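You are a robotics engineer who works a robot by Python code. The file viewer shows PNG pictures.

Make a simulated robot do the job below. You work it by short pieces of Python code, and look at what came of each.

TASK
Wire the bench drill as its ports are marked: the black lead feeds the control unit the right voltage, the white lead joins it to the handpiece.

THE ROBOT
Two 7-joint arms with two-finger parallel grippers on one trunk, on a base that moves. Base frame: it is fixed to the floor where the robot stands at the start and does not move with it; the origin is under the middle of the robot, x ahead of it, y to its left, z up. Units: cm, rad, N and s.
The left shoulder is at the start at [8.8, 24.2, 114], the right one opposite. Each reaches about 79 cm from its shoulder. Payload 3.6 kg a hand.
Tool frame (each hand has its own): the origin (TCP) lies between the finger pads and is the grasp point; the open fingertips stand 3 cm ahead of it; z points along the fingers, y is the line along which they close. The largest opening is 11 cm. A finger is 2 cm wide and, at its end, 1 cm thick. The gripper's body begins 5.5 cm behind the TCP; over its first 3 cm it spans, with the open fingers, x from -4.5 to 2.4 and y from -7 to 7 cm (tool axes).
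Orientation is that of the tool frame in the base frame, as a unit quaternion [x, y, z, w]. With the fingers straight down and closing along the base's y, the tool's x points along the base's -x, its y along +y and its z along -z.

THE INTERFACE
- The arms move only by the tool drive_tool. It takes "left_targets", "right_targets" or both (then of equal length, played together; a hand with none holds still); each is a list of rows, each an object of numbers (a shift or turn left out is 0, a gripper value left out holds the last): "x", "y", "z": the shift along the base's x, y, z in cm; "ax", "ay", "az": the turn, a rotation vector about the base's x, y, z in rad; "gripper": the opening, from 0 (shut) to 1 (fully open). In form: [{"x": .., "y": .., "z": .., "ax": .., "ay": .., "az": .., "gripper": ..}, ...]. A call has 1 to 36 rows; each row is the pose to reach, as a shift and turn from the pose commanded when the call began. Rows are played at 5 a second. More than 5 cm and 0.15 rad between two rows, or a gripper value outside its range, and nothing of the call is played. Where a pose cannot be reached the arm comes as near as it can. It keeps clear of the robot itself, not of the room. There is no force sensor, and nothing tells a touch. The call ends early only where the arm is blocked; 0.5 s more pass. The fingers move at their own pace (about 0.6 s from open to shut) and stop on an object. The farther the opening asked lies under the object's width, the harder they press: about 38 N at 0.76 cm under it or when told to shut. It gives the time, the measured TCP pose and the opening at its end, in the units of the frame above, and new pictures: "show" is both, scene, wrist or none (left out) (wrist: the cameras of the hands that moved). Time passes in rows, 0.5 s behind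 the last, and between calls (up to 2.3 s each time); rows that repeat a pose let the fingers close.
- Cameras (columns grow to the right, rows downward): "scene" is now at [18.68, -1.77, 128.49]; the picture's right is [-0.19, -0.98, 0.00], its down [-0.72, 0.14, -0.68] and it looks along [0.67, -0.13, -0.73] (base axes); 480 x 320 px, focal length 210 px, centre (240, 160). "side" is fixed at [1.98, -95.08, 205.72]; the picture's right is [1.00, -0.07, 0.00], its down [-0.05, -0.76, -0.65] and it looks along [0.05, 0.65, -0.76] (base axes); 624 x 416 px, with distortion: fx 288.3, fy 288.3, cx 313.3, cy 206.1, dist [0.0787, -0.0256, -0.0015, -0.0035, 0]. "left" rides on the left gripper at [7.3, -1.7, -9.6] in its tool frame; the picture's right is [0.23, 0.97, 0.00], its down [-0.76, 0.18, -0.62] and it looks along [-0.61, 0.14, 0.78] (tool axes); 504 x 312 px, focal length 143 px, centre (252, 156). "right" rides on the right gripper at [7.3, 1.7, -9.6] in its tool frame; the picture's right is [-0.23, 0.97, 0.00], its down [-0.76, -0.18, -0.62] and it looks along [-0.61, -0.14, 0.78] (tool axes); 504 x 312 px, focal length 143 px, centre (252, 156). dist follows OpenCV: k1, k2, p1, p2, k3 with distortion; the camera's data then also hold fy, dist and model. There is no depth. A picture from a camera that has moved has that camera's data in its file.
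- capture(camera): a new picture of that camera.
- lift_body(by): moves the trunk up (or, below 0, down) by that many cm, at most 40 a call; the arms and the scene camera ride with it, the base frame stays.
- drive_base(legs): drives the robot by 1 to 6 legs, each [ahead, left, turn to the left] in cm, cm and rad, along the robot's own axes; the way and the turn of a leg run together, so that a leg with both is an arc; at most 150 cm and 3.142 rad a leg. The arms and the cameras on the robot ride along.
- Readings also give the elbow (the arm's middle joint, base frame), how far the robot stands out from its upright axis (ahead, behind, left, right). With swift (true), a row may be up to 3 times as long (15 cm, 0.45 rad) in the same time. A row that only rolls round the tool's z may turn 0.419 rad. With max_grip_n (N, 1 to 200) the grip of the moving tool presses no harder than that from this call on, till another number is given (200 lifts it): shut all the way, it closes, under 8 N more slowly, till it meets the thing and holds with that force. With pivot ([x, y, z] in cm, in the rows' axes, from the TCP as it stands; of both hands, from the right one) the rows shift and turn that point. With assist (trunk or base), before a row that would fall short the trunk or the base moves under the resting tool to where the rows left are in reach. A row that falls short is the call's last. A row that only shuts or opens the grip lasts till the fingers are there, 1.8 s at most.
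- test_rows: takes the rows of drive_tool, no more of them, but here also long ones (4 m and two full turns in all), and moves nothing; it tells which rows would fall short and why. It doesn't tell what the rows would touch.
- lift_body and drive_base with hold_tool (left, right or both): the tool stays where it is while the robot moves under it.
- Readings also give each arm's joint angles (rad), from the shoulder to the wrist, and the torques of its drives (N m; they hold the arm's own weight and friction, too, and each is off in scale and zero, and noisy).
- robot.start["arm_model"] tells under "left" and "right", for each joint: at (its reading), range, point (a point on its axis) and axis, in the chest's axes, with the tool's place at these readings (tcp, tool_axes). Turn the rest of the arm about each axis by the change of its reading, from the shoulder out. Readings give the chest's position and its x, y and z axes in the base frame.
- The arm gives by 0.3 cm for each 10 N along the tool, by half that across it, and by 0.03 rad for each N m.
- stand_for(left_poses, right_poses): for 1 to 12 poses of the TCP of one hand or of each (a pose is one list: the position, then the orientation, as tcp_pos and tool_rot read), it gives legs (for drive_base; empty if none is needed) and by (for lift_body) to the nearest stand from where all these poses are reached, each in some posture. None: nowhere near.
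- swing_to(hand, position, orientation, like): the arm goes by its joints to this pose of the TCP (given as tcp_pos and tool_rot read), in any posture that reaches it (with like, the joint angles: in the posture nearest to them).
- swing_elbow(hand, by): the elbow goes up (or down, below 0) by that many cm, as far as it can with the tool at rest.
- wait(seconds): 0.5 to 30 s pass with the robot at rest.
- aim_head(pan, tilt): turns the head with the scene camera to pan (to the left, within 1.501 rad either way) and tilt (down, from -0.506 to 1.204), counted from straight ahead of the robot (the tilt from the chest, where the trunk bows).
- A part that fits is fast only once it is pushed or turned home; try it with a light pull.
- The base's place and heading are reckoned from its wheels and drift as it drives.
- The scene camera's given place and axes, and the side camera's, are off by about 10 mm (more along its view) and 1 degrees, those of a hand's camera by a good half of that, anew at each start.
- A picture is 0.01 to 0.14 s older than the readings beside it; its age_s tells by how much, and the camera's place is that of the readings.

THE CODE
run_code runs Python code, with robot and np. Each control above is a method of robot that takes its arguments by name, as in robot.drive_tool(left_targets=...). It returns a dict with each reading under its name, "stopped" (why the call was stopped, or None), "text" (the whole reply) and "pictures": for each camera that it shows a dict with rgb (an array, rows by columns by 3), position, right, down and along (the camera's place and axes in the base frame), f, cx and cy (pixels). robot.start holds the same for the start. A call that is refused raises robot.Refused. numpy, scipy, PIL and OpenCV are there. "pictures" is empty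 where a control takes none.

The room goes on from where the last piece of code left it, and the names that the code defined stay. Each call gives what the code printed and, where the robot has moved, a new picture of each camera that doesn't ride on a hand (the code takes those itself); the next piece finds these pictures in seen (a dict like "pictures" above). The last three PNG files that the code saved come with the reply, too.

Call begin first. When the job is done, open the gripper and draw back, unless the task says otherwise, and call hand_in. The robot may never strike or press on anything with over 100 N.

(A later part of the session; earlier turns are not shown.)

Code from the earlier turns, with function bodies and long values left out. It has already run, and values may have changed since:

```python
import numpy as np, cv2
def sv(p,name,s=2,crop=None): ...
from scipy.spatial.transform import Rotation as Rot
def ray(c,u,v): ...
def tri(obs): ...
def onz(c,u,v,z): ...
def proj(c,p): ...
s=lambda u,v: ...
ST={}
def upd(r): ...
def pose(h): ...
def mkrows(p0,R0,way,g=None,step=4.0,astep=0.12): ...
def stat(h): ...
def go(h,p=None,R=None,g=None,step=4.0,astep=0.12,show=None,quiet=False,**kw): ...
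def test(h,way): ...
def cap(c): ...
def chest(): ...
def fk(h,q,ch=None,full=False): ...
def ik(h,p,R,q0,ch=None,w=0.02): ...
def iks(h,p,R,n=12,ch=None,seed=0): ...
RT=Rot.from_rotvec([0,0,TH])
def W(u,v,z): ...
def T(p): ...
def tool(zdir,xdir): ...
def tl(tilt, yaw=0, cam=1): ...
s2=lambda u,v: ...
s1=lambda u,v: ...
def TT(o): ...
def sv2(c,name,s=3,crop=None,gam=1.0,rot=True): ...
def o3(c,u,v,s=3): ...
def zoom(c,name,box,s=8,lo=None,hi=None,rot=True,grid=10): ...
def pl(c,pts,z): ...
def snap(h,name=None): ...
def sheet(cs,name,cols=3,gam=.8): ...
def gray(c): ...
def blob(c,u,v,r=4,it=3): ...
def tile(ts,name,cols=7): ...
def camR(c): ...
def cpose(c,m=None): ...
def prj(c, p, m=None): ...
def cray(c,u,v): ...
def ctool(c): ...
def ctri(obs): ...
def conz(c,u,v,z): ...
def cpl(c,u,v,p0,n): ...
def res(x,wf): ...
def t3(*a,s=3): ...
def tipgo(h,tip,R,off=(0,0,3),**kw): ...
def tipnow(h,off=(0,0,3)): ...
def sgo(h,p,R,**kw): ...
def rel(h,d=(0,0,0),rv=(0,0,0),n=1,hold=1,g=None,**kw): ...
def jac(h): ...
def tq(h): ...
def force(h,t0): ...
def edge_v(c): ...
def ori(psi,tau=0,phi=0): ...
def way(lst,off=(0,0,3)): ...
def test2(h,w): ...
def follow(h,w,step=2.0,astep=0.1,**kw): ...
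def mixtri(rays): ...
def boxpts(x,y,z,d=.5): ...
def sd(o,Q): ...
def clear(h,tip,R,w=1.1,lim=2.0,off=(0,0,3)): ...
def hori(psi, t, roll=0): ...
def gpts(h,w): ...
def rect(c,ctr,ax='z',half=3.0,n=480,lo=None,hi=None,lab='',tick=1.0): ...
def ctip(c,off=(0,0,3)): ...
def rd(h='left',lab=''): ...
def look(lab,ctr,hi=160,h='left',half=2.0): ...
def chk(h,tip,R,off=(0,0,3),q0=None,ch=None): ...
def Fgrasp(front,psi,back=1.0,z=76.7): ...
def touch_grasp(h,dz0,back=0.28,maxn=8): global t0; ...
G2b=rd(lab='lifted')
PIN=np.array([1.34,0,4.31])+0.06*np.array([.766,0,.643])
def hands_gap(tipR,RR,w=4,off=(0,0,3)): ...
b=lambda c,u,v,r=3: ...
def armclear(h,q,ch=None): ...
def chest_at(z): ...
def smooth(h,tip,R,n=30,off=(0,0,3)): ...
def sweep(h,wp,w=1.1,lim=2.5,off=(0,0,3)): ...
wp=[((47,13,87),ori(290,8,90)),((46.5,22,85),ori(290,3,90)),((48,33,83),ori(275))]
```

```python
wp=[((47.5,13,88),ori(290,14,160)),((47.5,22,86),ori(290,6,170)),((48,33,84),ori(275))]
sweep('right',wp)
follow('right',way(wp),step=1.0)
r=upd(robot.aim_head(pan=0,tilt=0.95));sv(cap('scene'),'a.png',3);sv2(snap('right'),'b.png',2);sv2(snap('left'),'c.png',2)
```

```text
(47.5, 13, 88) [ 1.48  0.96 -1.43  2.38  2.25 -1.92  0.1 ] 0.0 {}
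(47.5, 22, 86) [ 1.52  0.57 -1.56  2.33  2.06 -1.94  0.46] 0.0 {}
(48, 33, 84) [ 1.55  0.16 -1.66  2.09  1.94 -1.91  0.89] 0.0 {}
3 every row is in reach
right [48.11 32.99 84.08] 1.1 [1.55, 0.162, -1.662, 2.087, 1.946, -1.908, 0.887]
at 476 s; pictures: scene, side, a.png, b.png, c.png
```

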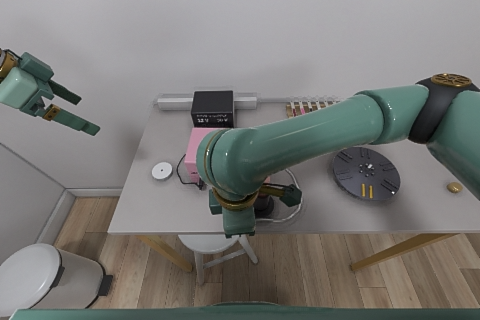

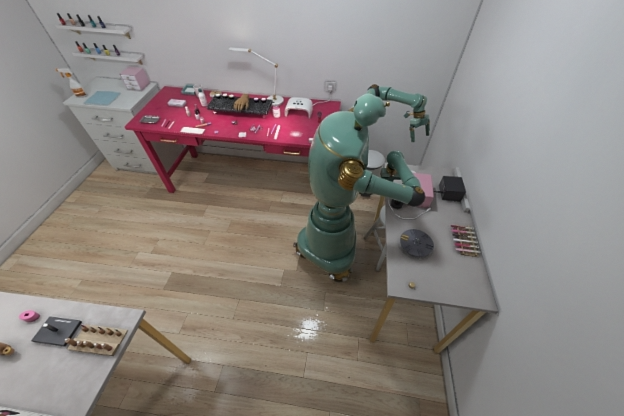

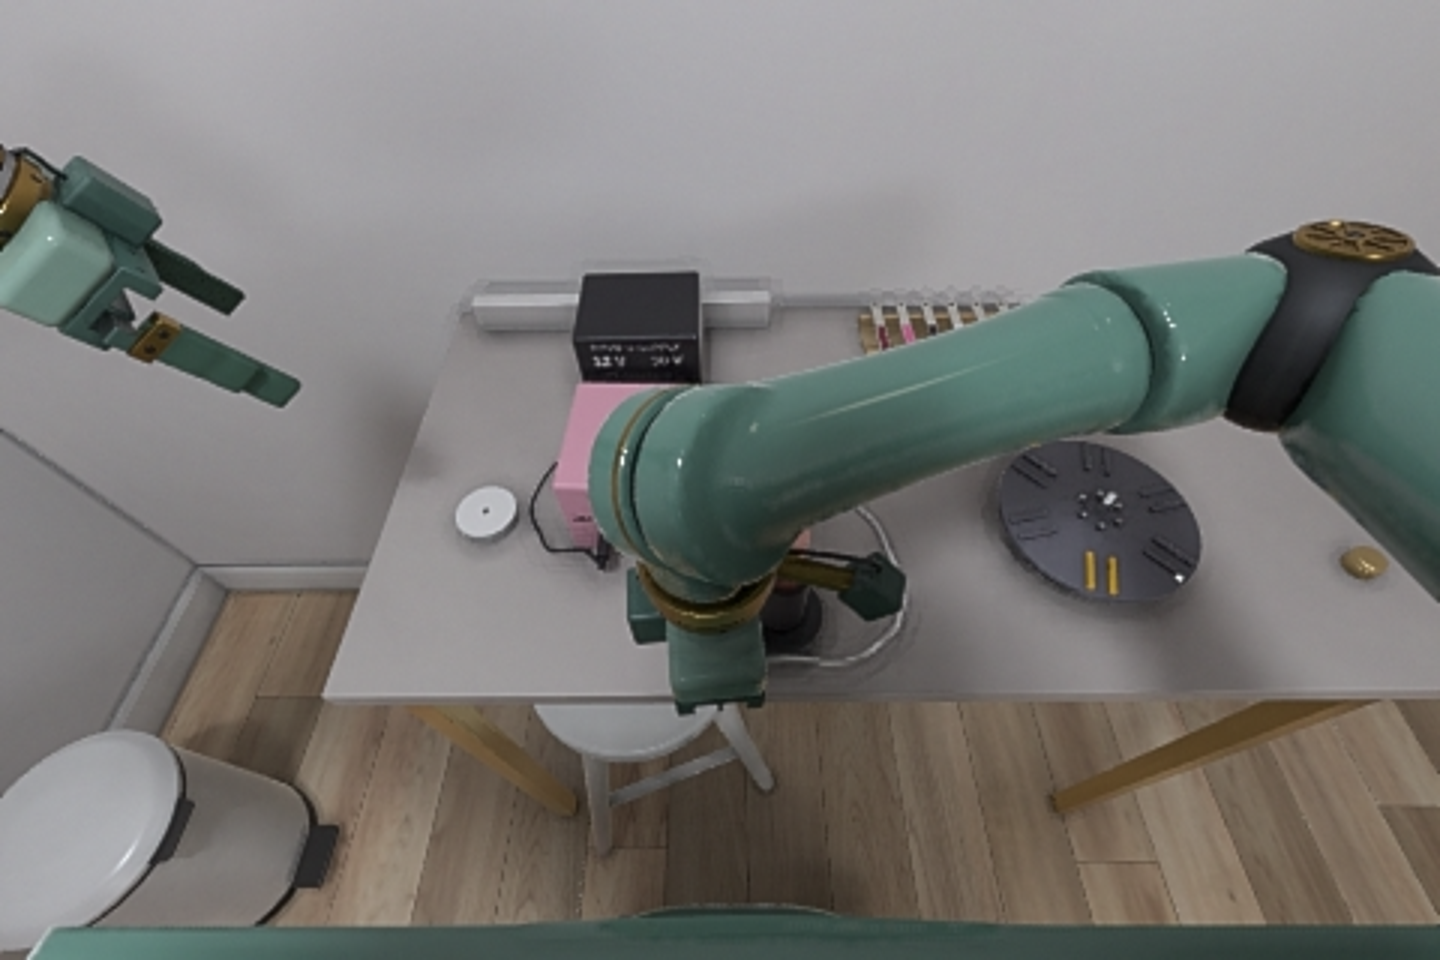

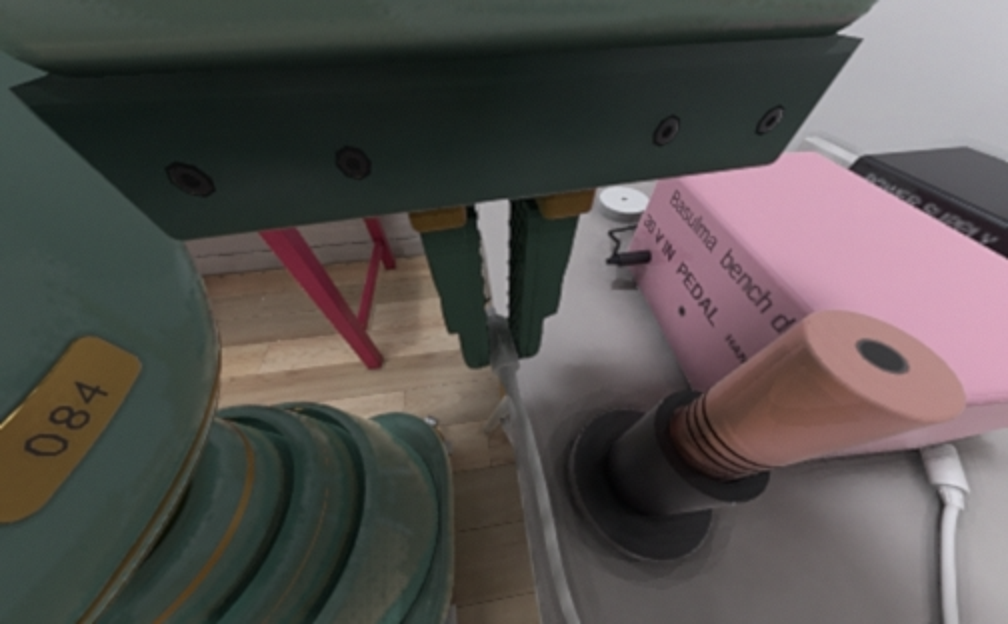

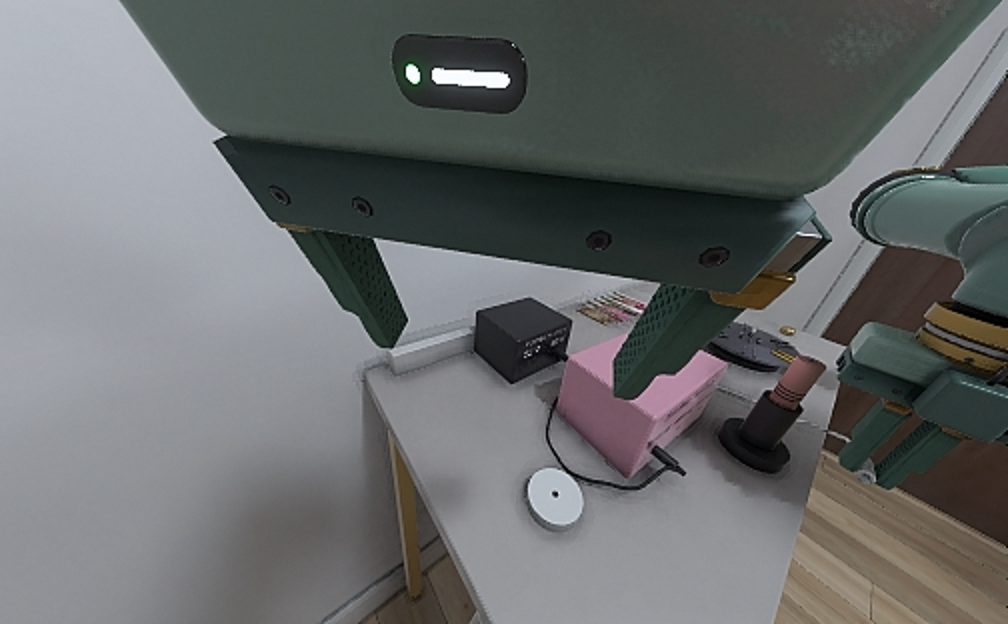

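```python
wp=[((51,39,82),ori(240)),((54,40,79),ori(195)),((54.5,40,76.5),ori(180))]
sweep('right',wp,w=2.6)
follow('right',way(wp),step=.8)
sv2(snap('right'),'b.png',2)
upd(robot.wait(seconds=1));rel('right',g=0.24,hold=4);rel('right',(0,0,5),n=5)
sv2(snap('right'),'c.png',2);sv2(snap('left'),'a.png',2)
```

```text
(51, 39, 82) [ 1.55 -0.01 -1.7   1.8   1.9  -1.81  1.34] 0.0 {}
(54, 40, 79) [ 1.54 -0.05 -1.77  1.63  1.85 -1.68  1.96] 0.0 {}
(54.5, 40, 76.5) [ 1.51 -0.05 -1.8   1.58  1.79 -1.62  2.17] 0.0 {('fing', 'table'): 0.4, ('body', 'pink'): 2.21, ('fore', 'hp'): 5.6}
3 every row is in reach
right [54.67 39.95 76.45] 1.11 [1.497, -0.052, -1.796, 1.581, 1.787, -1.639, 2.176]
at 484 s; pictures: scene, side, b.png, c.png, a.png
```

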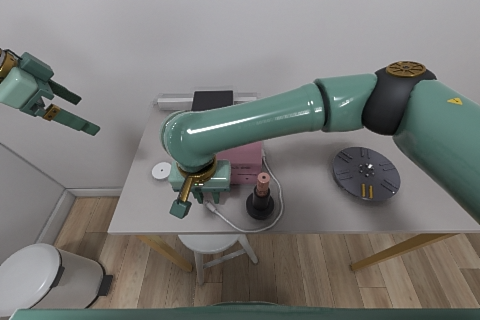

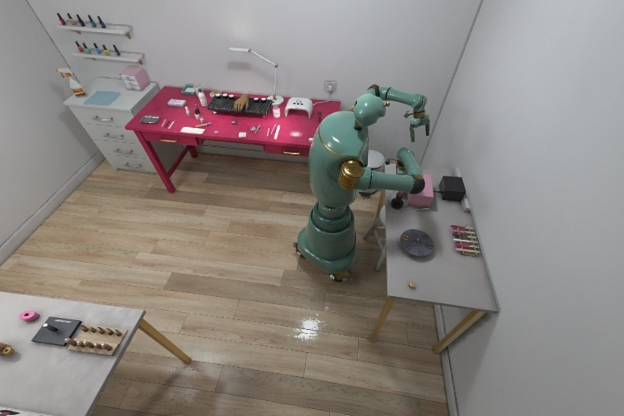

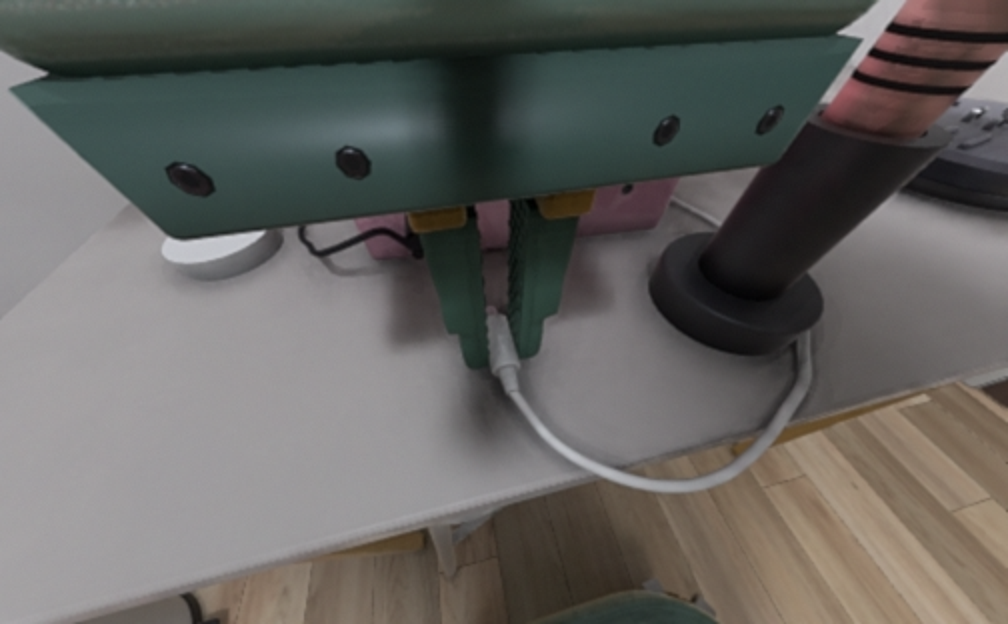

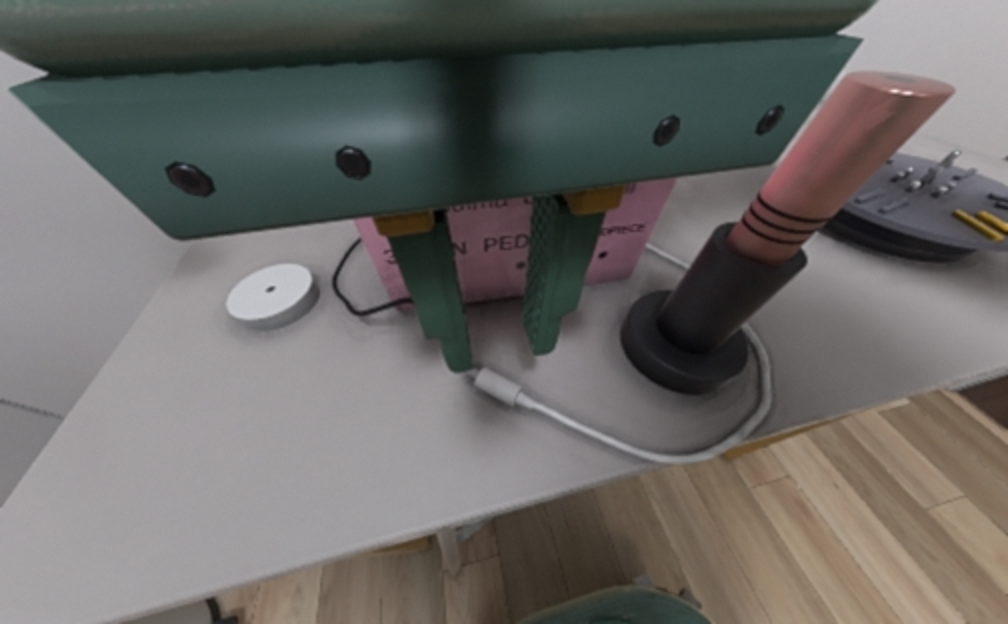

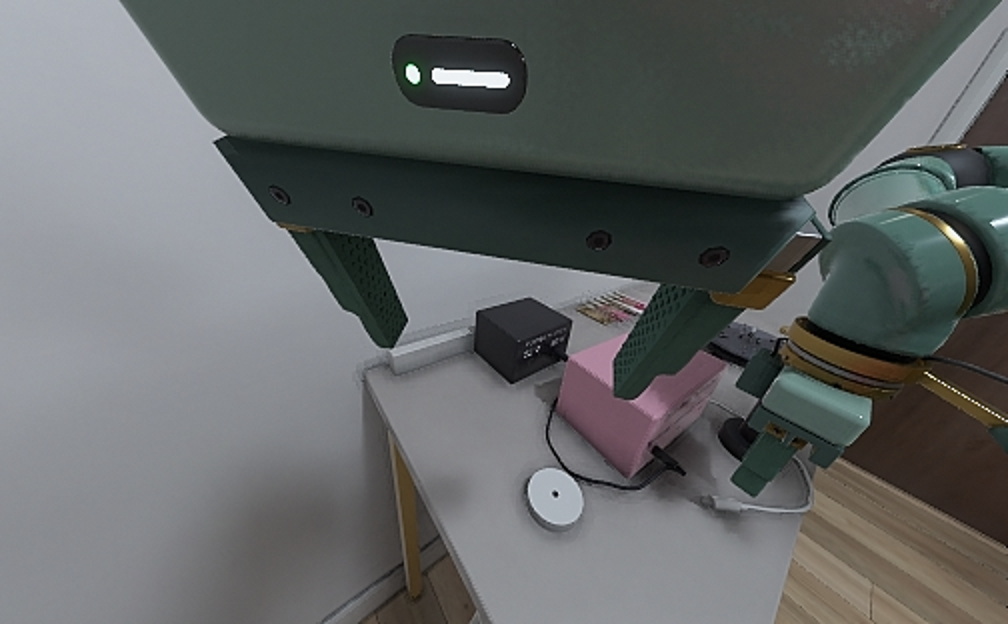

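```python
c=snap('right');print([T(conz(c,u/2,v/2,76.6)) for u,v in[(480,379),(516,396)]])
follow('right',way([((54.5,40,97),ori(180)),((64,16,97),ori(200,12,30))]),step=3)
upd(robot.wait(seconds=.5));X0=snap('right');sv2(X0,'a.png',2)
wp=[((62,55,95),hori(60,10)),((56,44,90),hori(45,25)),((54.5,41.5,82),hori(45,38))]
sweep('left',wp,w=2.6);test2('left',way(wp))
```

```text
[array([55.32, 40.95, 76.6 ]), array([53.79, 39.11, 76.6 ])]
2 every row is in reach
right [64.1  16.07 97.13] 2.63 [1.737, 0.784, -1.37, 2.072, 2.119, -1.929, 1.545]
(62, 55, 95) [ 1.86  0.88 -1.58  2.09  2.25 -2.12 -0.16] 0.0 {}
(56, 44, 90) [ 1.87  0.4  -1.8   2.28  2.09 -2.18  0.29] 0.0 {}
(54.5, 41.5, 82) [ 1.76  0.07 -2.09  2.14  1.95 -2.25  0.61] 0.0 {}
4 every row is in reach
at 488 s; pictures: scene, side, a.png
```

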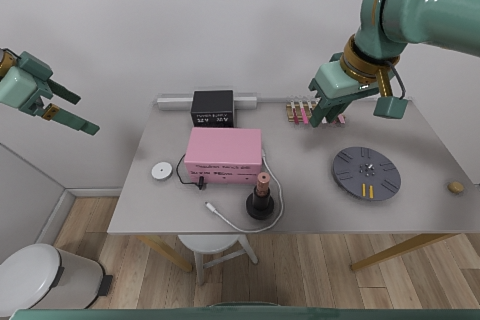

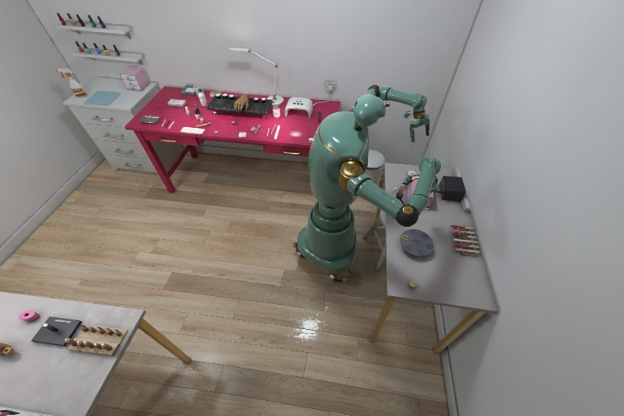

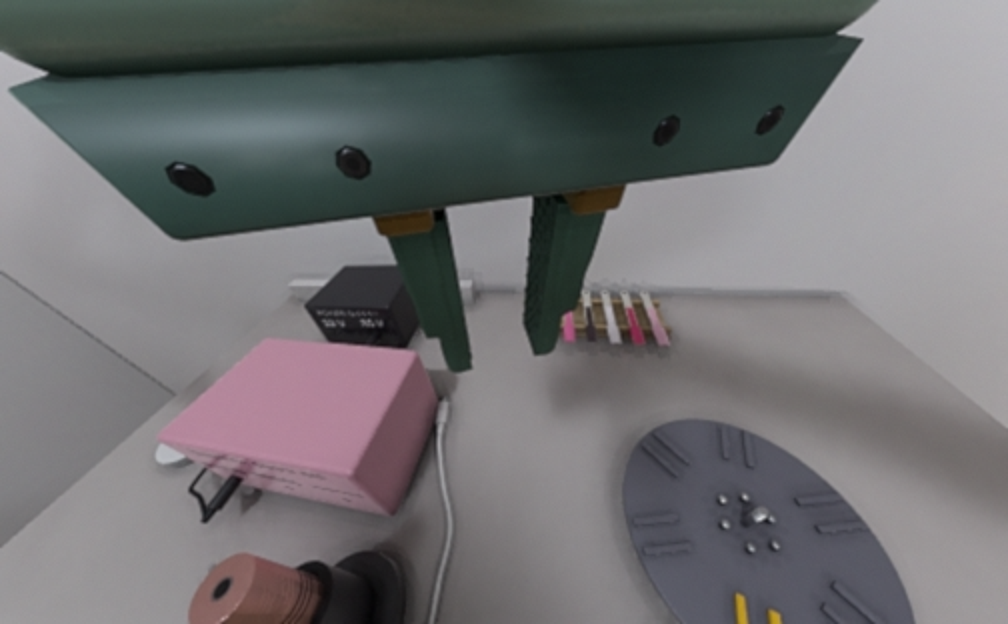

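```python
rel('left',g=0.22)
follow('left',way(wp),step=2.5);print(T(ST['left_elbow']))
upd(robot.wait(seconds=.5));Y1=snap('left','Y1');sv2(Y1,'a.png',2,rot=False);tile([rect(Y1,(54.5,40.3,76.6),half=3.5,n=700)],'b.png',1)
```

```text
4 every row is in reach
left [54.48 41.51 82.03] 2.46 [1.763, 0.068, -2.096, 2.145, 1.934, -2.236, 0.609]
[ 56.81  55.14 112.39]
at 495 s; pictures: scene, side, a.png, b.png
```

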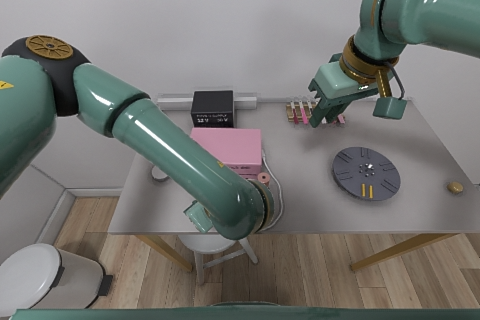

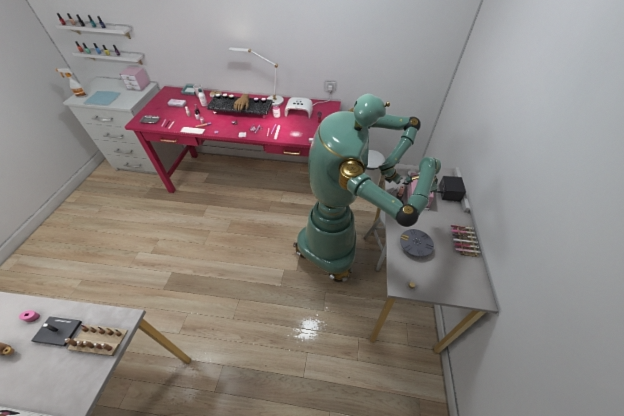

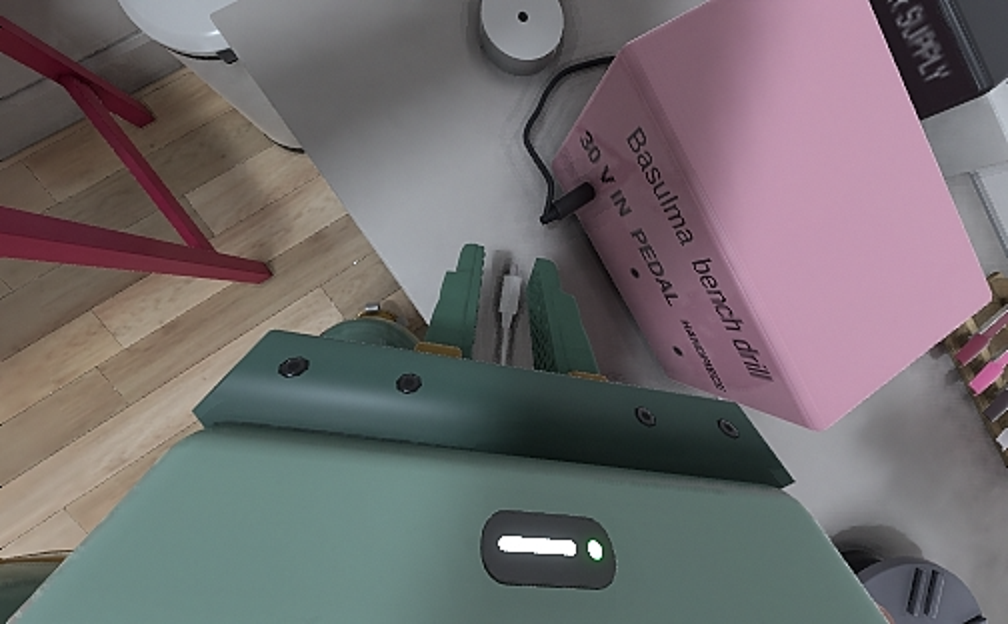

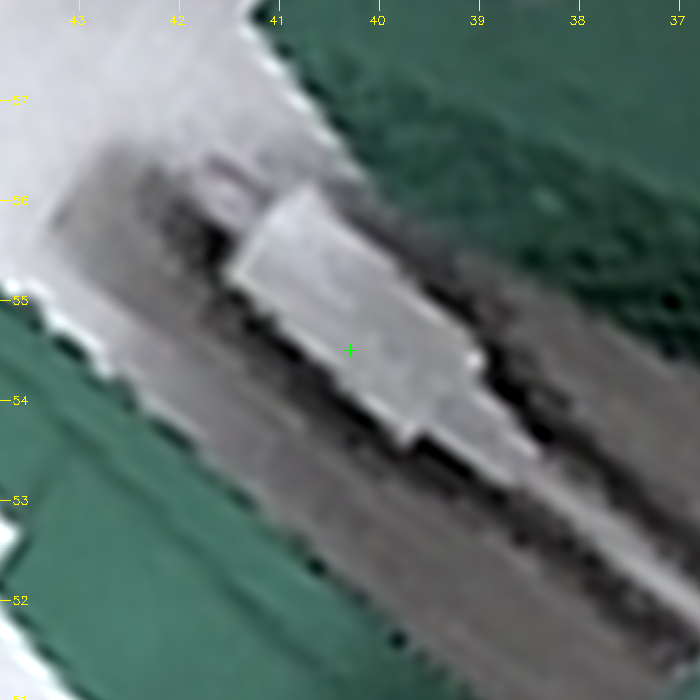

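```python
Rg=hori(46.5,40);F=Fgrasp((55.7,41.1),46.5,1.05,78.0);print(F);wp=[((F[0],F[1],80),Rg),(F,Rg)]
sweep('left',wp+[((F[0],F[1],76.7),Rg)],w=2.5,lim=3.5)
follow('left',way(wp),step=1.0)
upd(robot.wait(seconds=.5));Y2=snap('left','Y2');print(ctip(Y2),tipnow('left'));tile([rect(Y2,(54.8,40.3,76.6),half=3,n=600)],'b.png',1)
```

```text
(np.float64(54.97722769552156), np.float64(40.3383569104371), 78.0)
(np.float64(54.97722769552156), np.float64(40.3383569104371), 80) [ 1.69  0.01 -2.11  2.03  1.94 -2.29  0.65] 0.0 {('fing', 'bplug'): 2.9, ('body', 'hp'): 2.31, ('body', 'tube'): 2.08, ('fing', 'table'): 3.26, ('wrist', 'hp'): 3.31}
(np.float64(54.97722769552156), np.float64(40.3383569104371), 78.0) [ 1.63  0.01 -2.13  1.99  1.88 -2.29  0.63] 0.0 {('body', 'tube'): 1.67, ('body', 'hp'): 2.31, ('fing', 'bplug'): 2.8, ('fing', 'table'): 1.26, ('wrist', 'hp'): 3.04, ('fore', 'hp'): 5.1}
(np.float64(54.97722769552156), np.float64(40.3383569104371), 76.7) [ 1.59  0.01 -2.14  1.96  1.84 -2.29  0.62] 0.0 {('fing', 'table'): -0.04, ('body', 'tube'): 1.65, ('body', 'hp'): 2.31, ('fing', 'bplug'): 2.81, ('wrist', 'hp'): 3.04, ('fore', 'hp'): 4.6, ('body', 'stand'): 3.42}
2 every row is in reach
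left [55.03 40.22 77.87] 2.46 [1.663, -0.021, -2.166, 1.984, 1.868, -2.224, 0.613]
[55.23 40.42 77.85] [55.02 40.21 77.86]
at 497 s; pictures: scene, side, b.png
```

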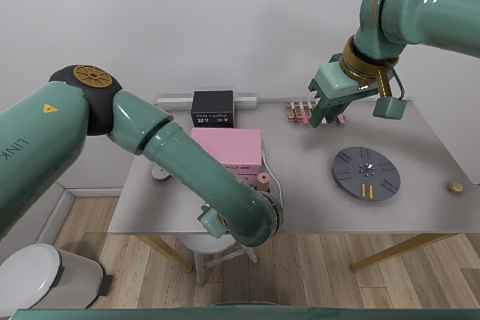

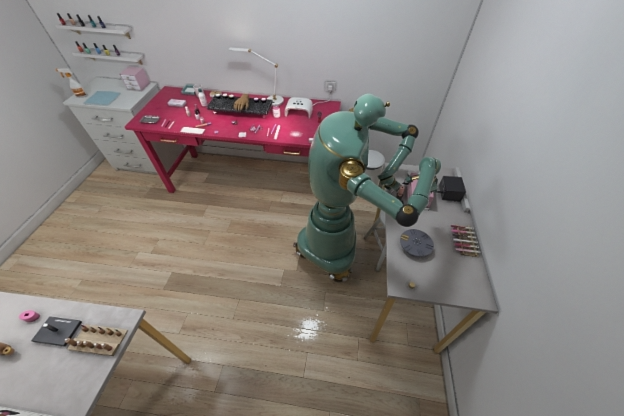

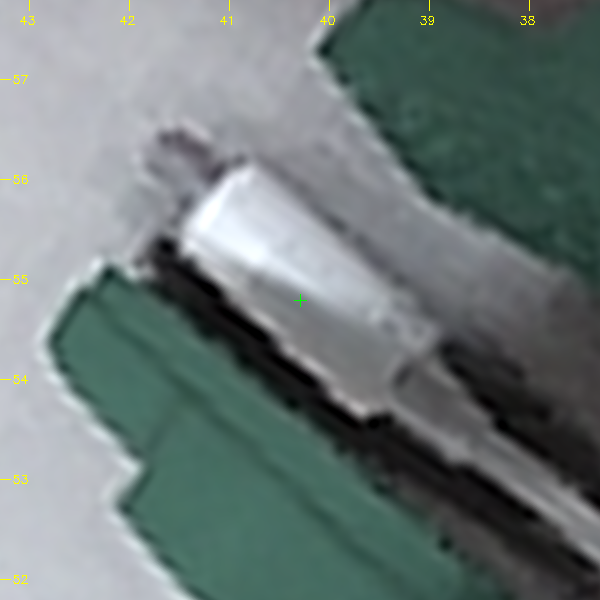

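```python
rel('left',(-.12,-.05,0))
touch_grasp('left',-.8)
rel('left',(0.03,0.03,.28));rd()
rel('left',g=0,hold=6,max_grip_n=15);rd(lab='closed')
rel('left',g=0,hold=3,max_grip_n=200);G1=rd(lab='full')
rel('left',(0,0,2.6),n=4);G3=rd(lab='lifted')
tile([rect(G1,(54.8,40.3,76.6)),zoom(G2b,None,(228,165,268,205),12),zoom(G3,None,(228,165,268,205),12)],'a.png',3)
```

```text
[54.8  40.4  77.04] [54.91 40.52 77.2 ] [0. 0. 0.] 2.46
-0.1 [54.84 40.4  76.99] [54.96 40.51 77.15] [ 0.4 -0.6  0.1] 2.46
-0.2 [54.87 40.34 77.06] [54.9  40.42 76.98] [ 0.13 -0.29  1.42] 2.46
-0.3 [54.91 40.33 77.02] [54.94 40.4  76.94] [ 1.18 -0.99 -1.43] 2.46
-0.4 [54.76 40.23 76.73] [54.93 40.35 76.71] [0.01 0.01 0.59] 2.46
-0.5 [54.84 40.3  76.6 ] [54.92 40.43 76.65] [ 0.75 -2.13 -2.02] 2.46
-0.6 [55.02 40.37 76.68] [54.95 40.37 76.55] [-0.25 -1.25 -4.13] 2.46
 [54.83 40.41 76.73] [55.   40.33 76.78] [ 0.12 -0.26  1.76] 2.46
closed [54.83 40.38 76.74] [54.96 40.38 76.73] [ 0.28 -1.74 -0.43] 1.12
full [54.81 40.35 76.74] [54.94 40.36 76.74] [ 0.65 -0.98 -1.02] 1.06
lifted [54.84 40.4  79.58] [54.85 40.37 79.48] [ 0.46 -0.92  1.48] 1.06
at 507 s; pictures: scene, side, a.png
```

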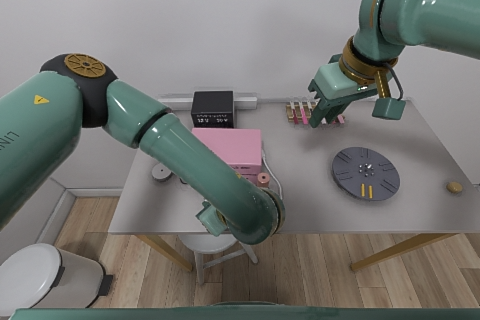

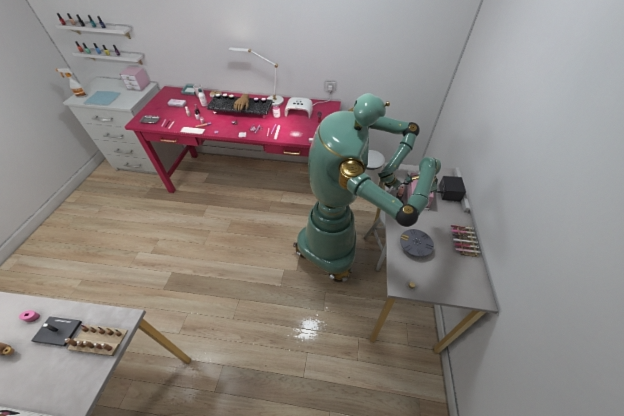

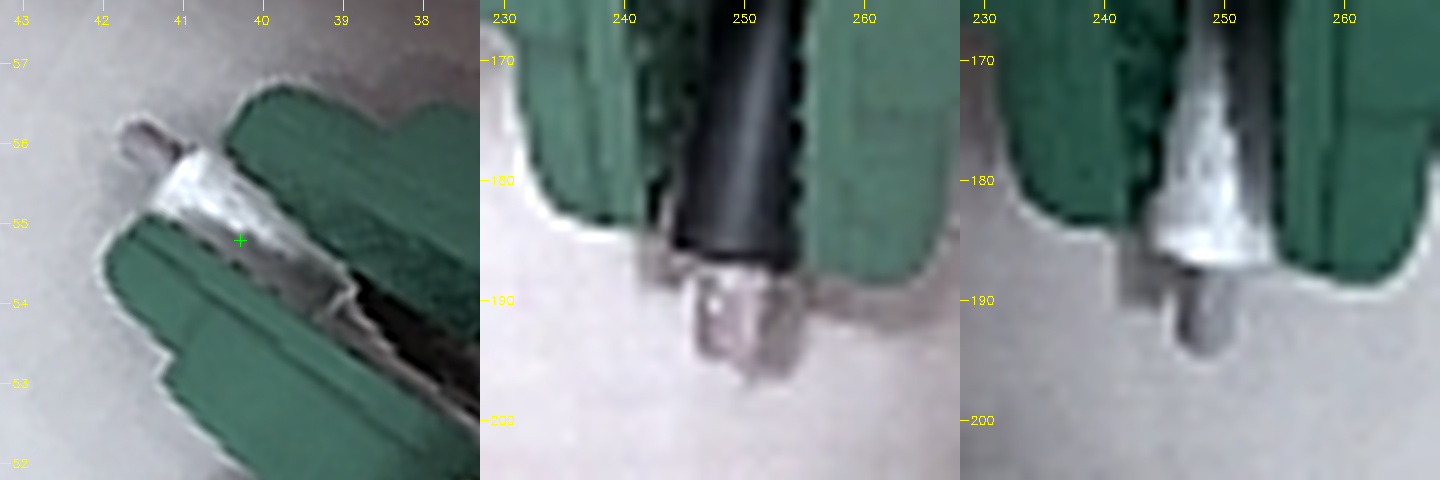

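```python
Ri=hori(-3.2,40,42)
wp=[((57.5,40,80),hori(20,40,8)),((59,36.5,80),hori(2,40,28)),((60.2,33,79.5),Ri),((60.5,30.92,79.22),Ri)]
sweep('left',wp,off=PIN,lim=2.0)
follow('left',way(wp,PIN),step=.6,astep=.05);print(T(ST['left_elbow']))
upd(robot.wait(seconds=.5));t0=tq('left');H3=snap('left','H3');print(tipnow('left',PIN),ctip(H3,PIN))
tile([rect(H3,(61.5,30.86,79.2),'u',3.5),rect(H3,(61,30.86,79.22),'z',2.0,tick=.5)],'a.png',2);sv2(H3,'b.png',2,rot=False)
```

```text
(57.5, 40, 80) [ 1.65  0.18 -2.18  2.29  1.37 -2.18  0.32] 0.0 {}
(59, 36.5, 80) [ 1.71  0.38 -2.36  2.37  0.52 -1.6   0.06] 0.0 {}
(60.2, 33, 79.5) [ 1.67  0.43 -2.4   2.26  0.11 -1.3   0.13] 0.0 {('fing', 'table'): 1.99}
(60.5, 30.92, 79.22) [ 1.65  0.36 -2.36  2.21  0.16 -1.31  0.13] 0.0 {('fing', 'table'): 1.71, ('fing', 'tube'): 0.8, ('fing', 'stand'): 1.13, ('fing', 'hp'): 1.45}
4 every row is in reach
left [58.52 31.04 79.23] 1.06 [1.496, 0.483, -2.189, 2.213, 0.162, -1.26, -0.108]
[ 52.91  68.01 104.33]
[60.42 30.86 79.12] [60.55 30.95 79.11]
at 514 s; pictures: scene, side, a.png, b.png
```

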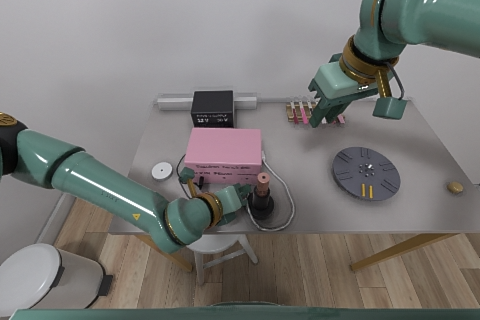

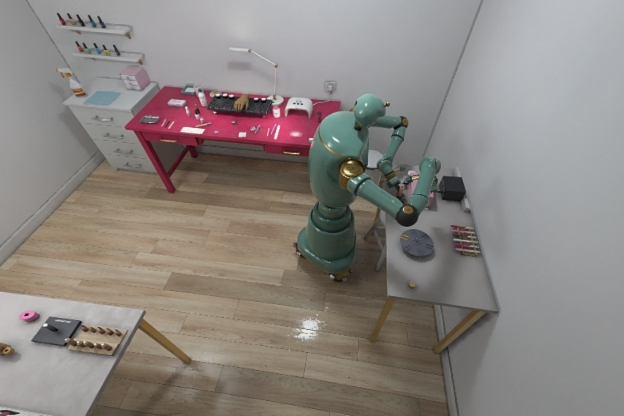

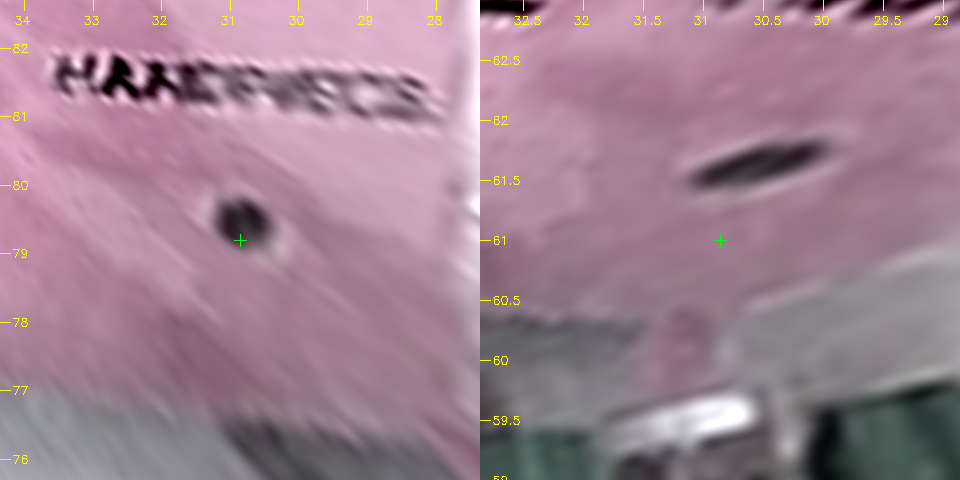

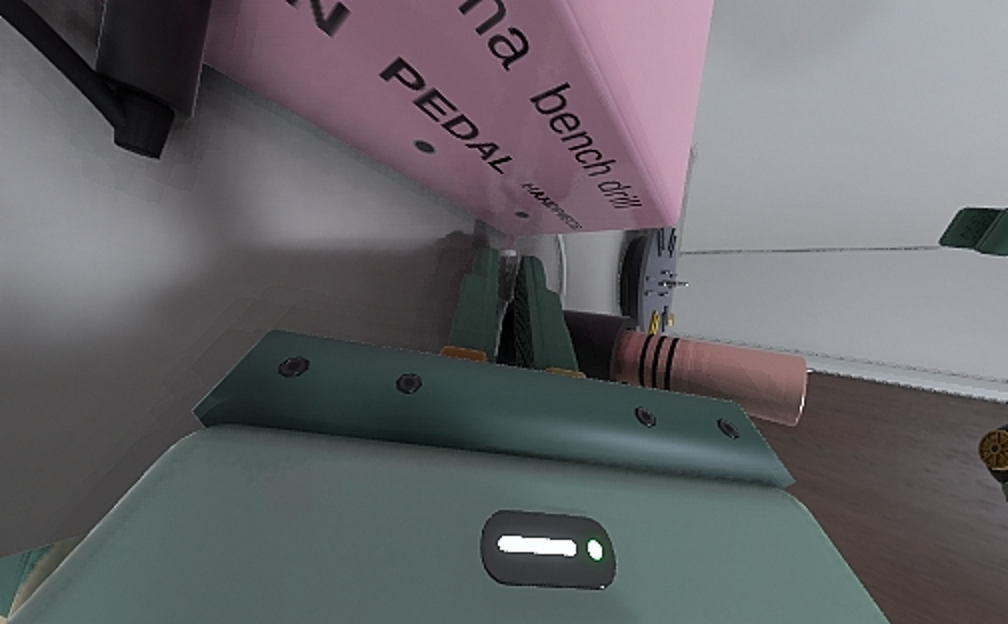

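```python
def rect2(c,ctr,half=2.0,n=480,lo=None,hi=None,lab='',axis=(1,0,0)):
    # plane through ctr that holds the plug axis and faces the camera; up in the picture = plug axis
    ctr=np.array(ctr,float);a=np.array(axis,float);a/=np.linalg.norm(a);o=RT.inv().apply(cpose(c)[0]);d=ctr-o;ex=np.cross(d,a);ex/=np.linalg.norm(ex)
    g=((np.arange(n)+.5)/n-.5)*2*half;X,Y=np.meshgrid(g,g);Q=ctr+X[...,None]*ex-Y[...,None]*a
    uv=prj(c,RT.apply(Q.reshape(-1,3))).reshape(n,n,2).astype(np.float32)-.5
    im=cv2.remap(np.ascontiguousarray(np.rot90(np.asarray(c['rgb']),2)).astype(np.float32),uv[...,0],uv[...,1],cv2.INTER_CUBIC)
    lo=np.percentile(im,.2) if lo is None else lo;hi=np.percentile(im,99.8) if hi is None else hi
    im=(np.clip((im-lo)/(hi-lo),0,1)*255).astype(np.uint8).copy()
    for val in np.arange(-half,half,.5):
        k=int((val/half/2+.5)*n);cv2.line(im,(k,0),(k,10),(255,255,0));cv2.putText(im,f'{val:g}',(k-8,24),0,.4,(255,255,0));cv2.line(im,(0,k),(10,k),(255,255,0));cv2.putText(im,f'{-val:g}',(12,k+4),0,.4,(255,255,0))
    cv2.putText(im,f'{lab} right={np.round(ex,2)}',(5,n-8),0,.5,(0,255,255));return im
AX=np.array([np.cos(np.radians(-3.2)),np.sin(np.radians(-3.2)),0]);P3=(61.5,30.86,79.25)
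rel('left',AX*.5+np.array([0,-.15,.28]),n=3)
wp=[((65,19,90),ori(180)),((64.5,19.5,80),ori(180))];sweep('right',wp,w=2.6,lim=3)
follow('right',way(wp),step=2)
upd(robot.wait(seconds=.5));cl=snap('left');cr=snap('right');print(tipnow('left',PIN),ctip(cl,PIN))
tile([rect2(H3,P3,axis=AX),rect2(cl,P3,axis=AX),rect2(cr,P3,axis=AX)],'a.png',3);sv2(cr,'b.png',2)
```

```text
(65, 19, 90) [ 1.7   0.57 -1.54  1.81  2.13 -1.92  1.85] 0.0 {}
(64.5, 19.5, 80) [ 1.47  0.54 -1.57  1.75  1.85 -1.77  1.77] 0.0 {}
2 every row is in reach
right [64.38 19.51 79.95] 2.63 [1.464, 0.55, -1.562, 1.766, 1.845, -1.775, 1.777]
[61.05 30.78 79.42] [61.09 30.89 79.33]
at 518 s; pictures: scene, side, a.png, b.png
```

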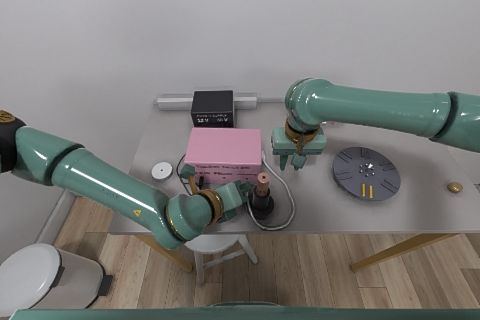

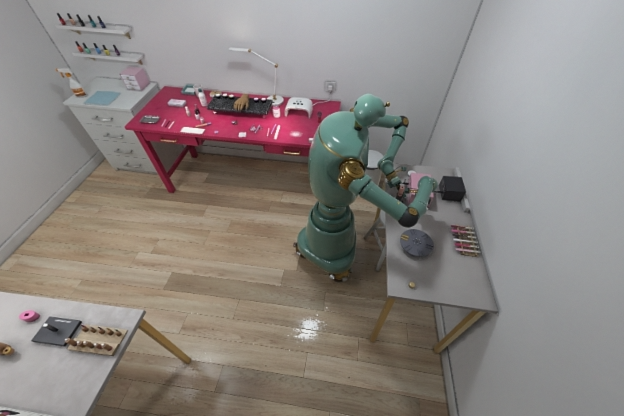

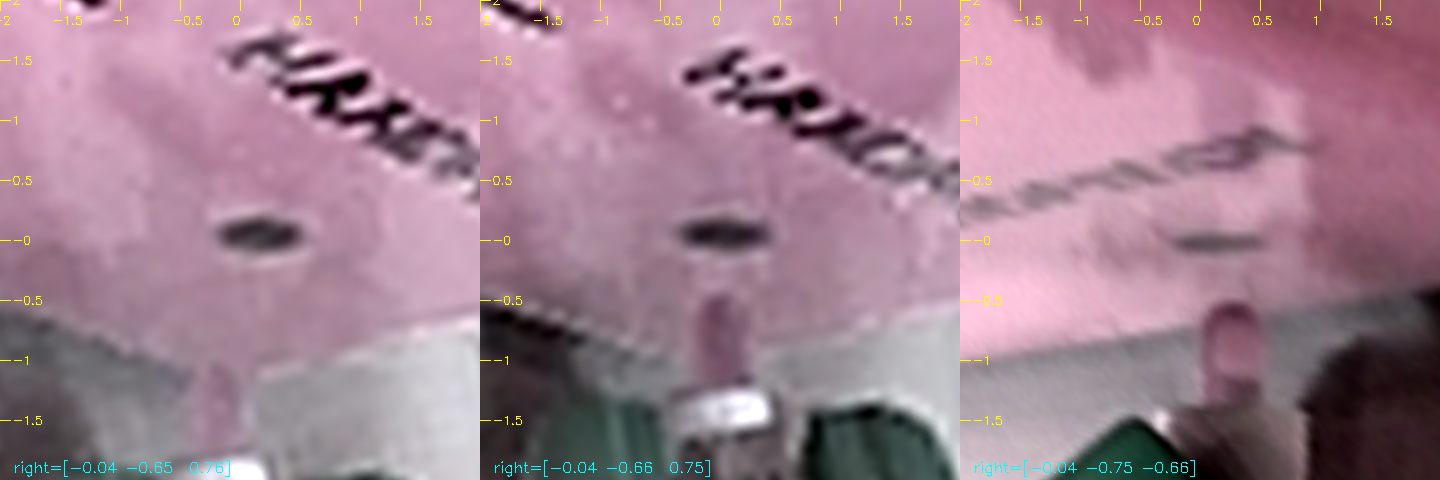

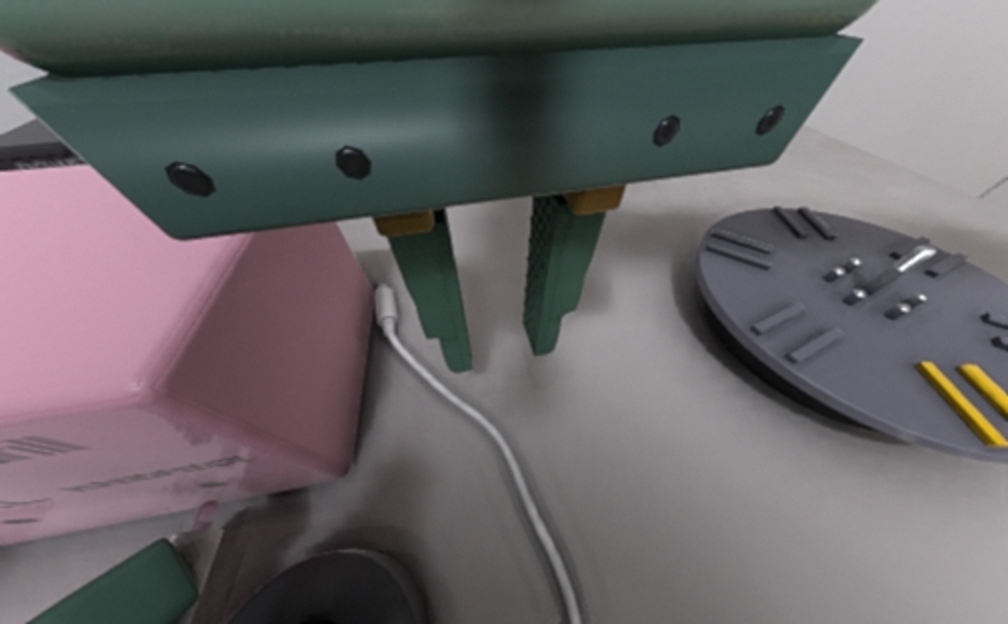

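```python
print(stat('left')); print(stat('right'))
print(tipnow('left',PIN), AX, P3)
```

```text
left tcp [62.95 19.66 81.25] rot [0.89 0.   0.27 0.38] open 1.06 elb [66.24, 55.01, 105.09] q [1.511, 0.482, -2.18, 2.208, 0.176, -1.244, -0.115]
None
right tcp [67.05  5.31 83.  ] rot [0.11 0.99 0.   0.  ] open 2.63 elb [49.3, -17.77, 105.79] q [1.466, 0.55, -1.562, 1.768, 1.845, -1.775, 1.777]
None
[61.05 30.78 79.42] [ 1.   -0.06  0.  ] (61.5, 30.86, 79.25)
at 518 s; pictures: none, as the robot has not moved
```

```python
rel('left',(0.1,0.06,0.08),n=2)
cl=snap('left');cr=snap('right')
print(tipnow('left',PIN),force('left',t0))
tile([rect2(cl,P3,1.5,axis=AX,lab='L'),rect2(cr,P3,1.5,axis=AX,lab='R')],'a.png',2)
```

```text
[61.11 30.78 79.47] [ 0.65 -0.41 -0.33]
at 519 s; pictures: scene, side, a.png
```

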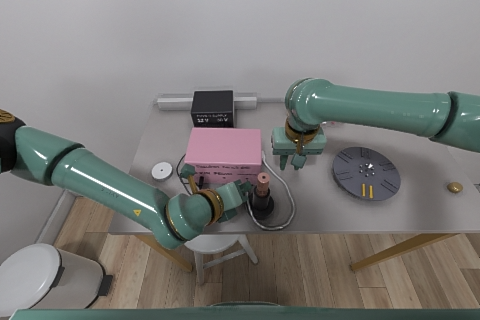

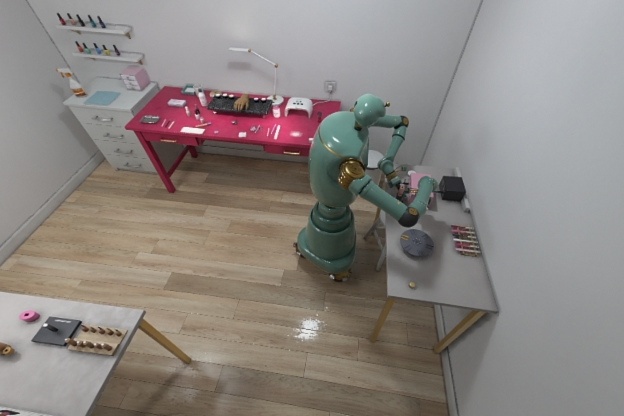

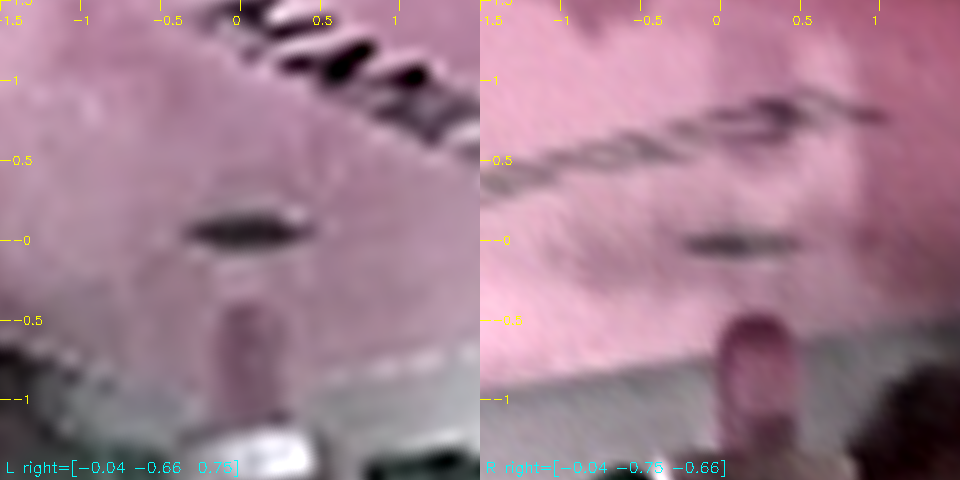

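```python
rel('left',(0.15,0.07,0.06),n=2)
cl=snap('left');cr=snap('right')
print(tipnow('left',PIN),force('left',t0))
tile([rect2(cl,P3,1.5,axis=AX,lab='L'),rect2(cr,P3,1.5,axis=AX,lab='R')],'a.png',2)
```

```text
[61.4  30.8  79.44] [ 1.51 -0.84 -0.48]
at 520 s; pictures: scene, side, a.png
```

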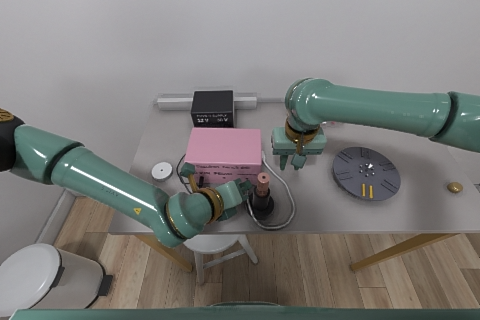

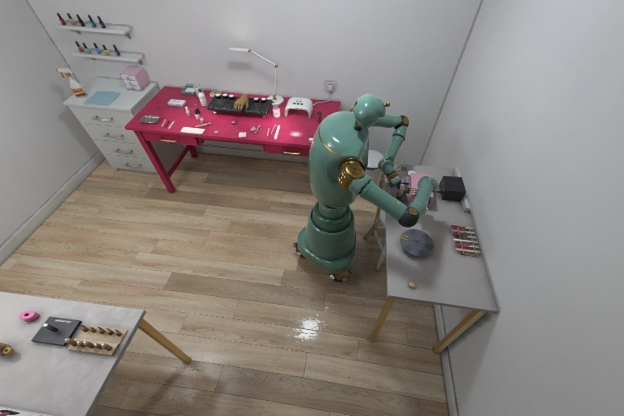

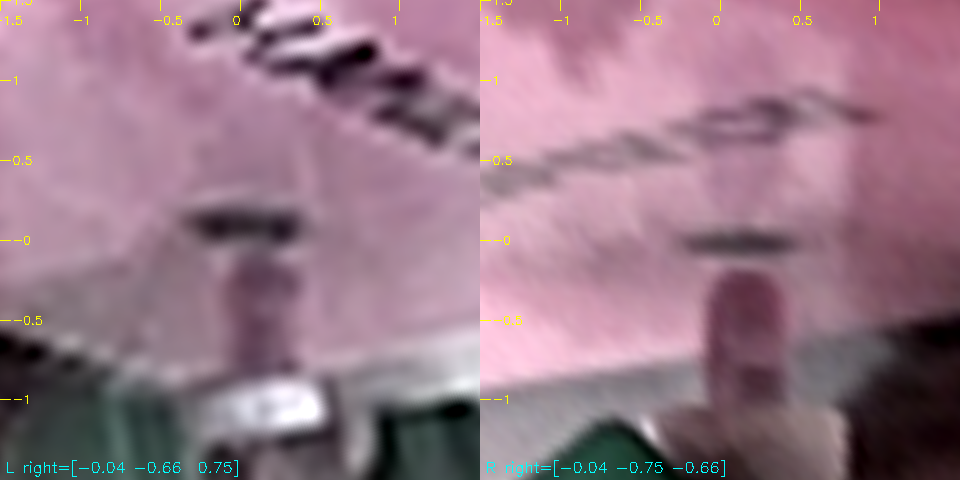

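```python
rel('left',(0.1,0.07,-0.04),n=2)
cl=snap('left');cr=snap('right')
print(tipnow('left',PIN),force('left',t0))
tile([rect2(cl,P3,1.5,axis=AX,lab='L'),rect2(cr,P3,1.5,axis=AX,lab='R')],'a.png',2)
```

```text
[61.36 30.9  79.54] [ 0.77 -0.16 -0.04]
at 521 s; pictures: scene, side, a.png
```

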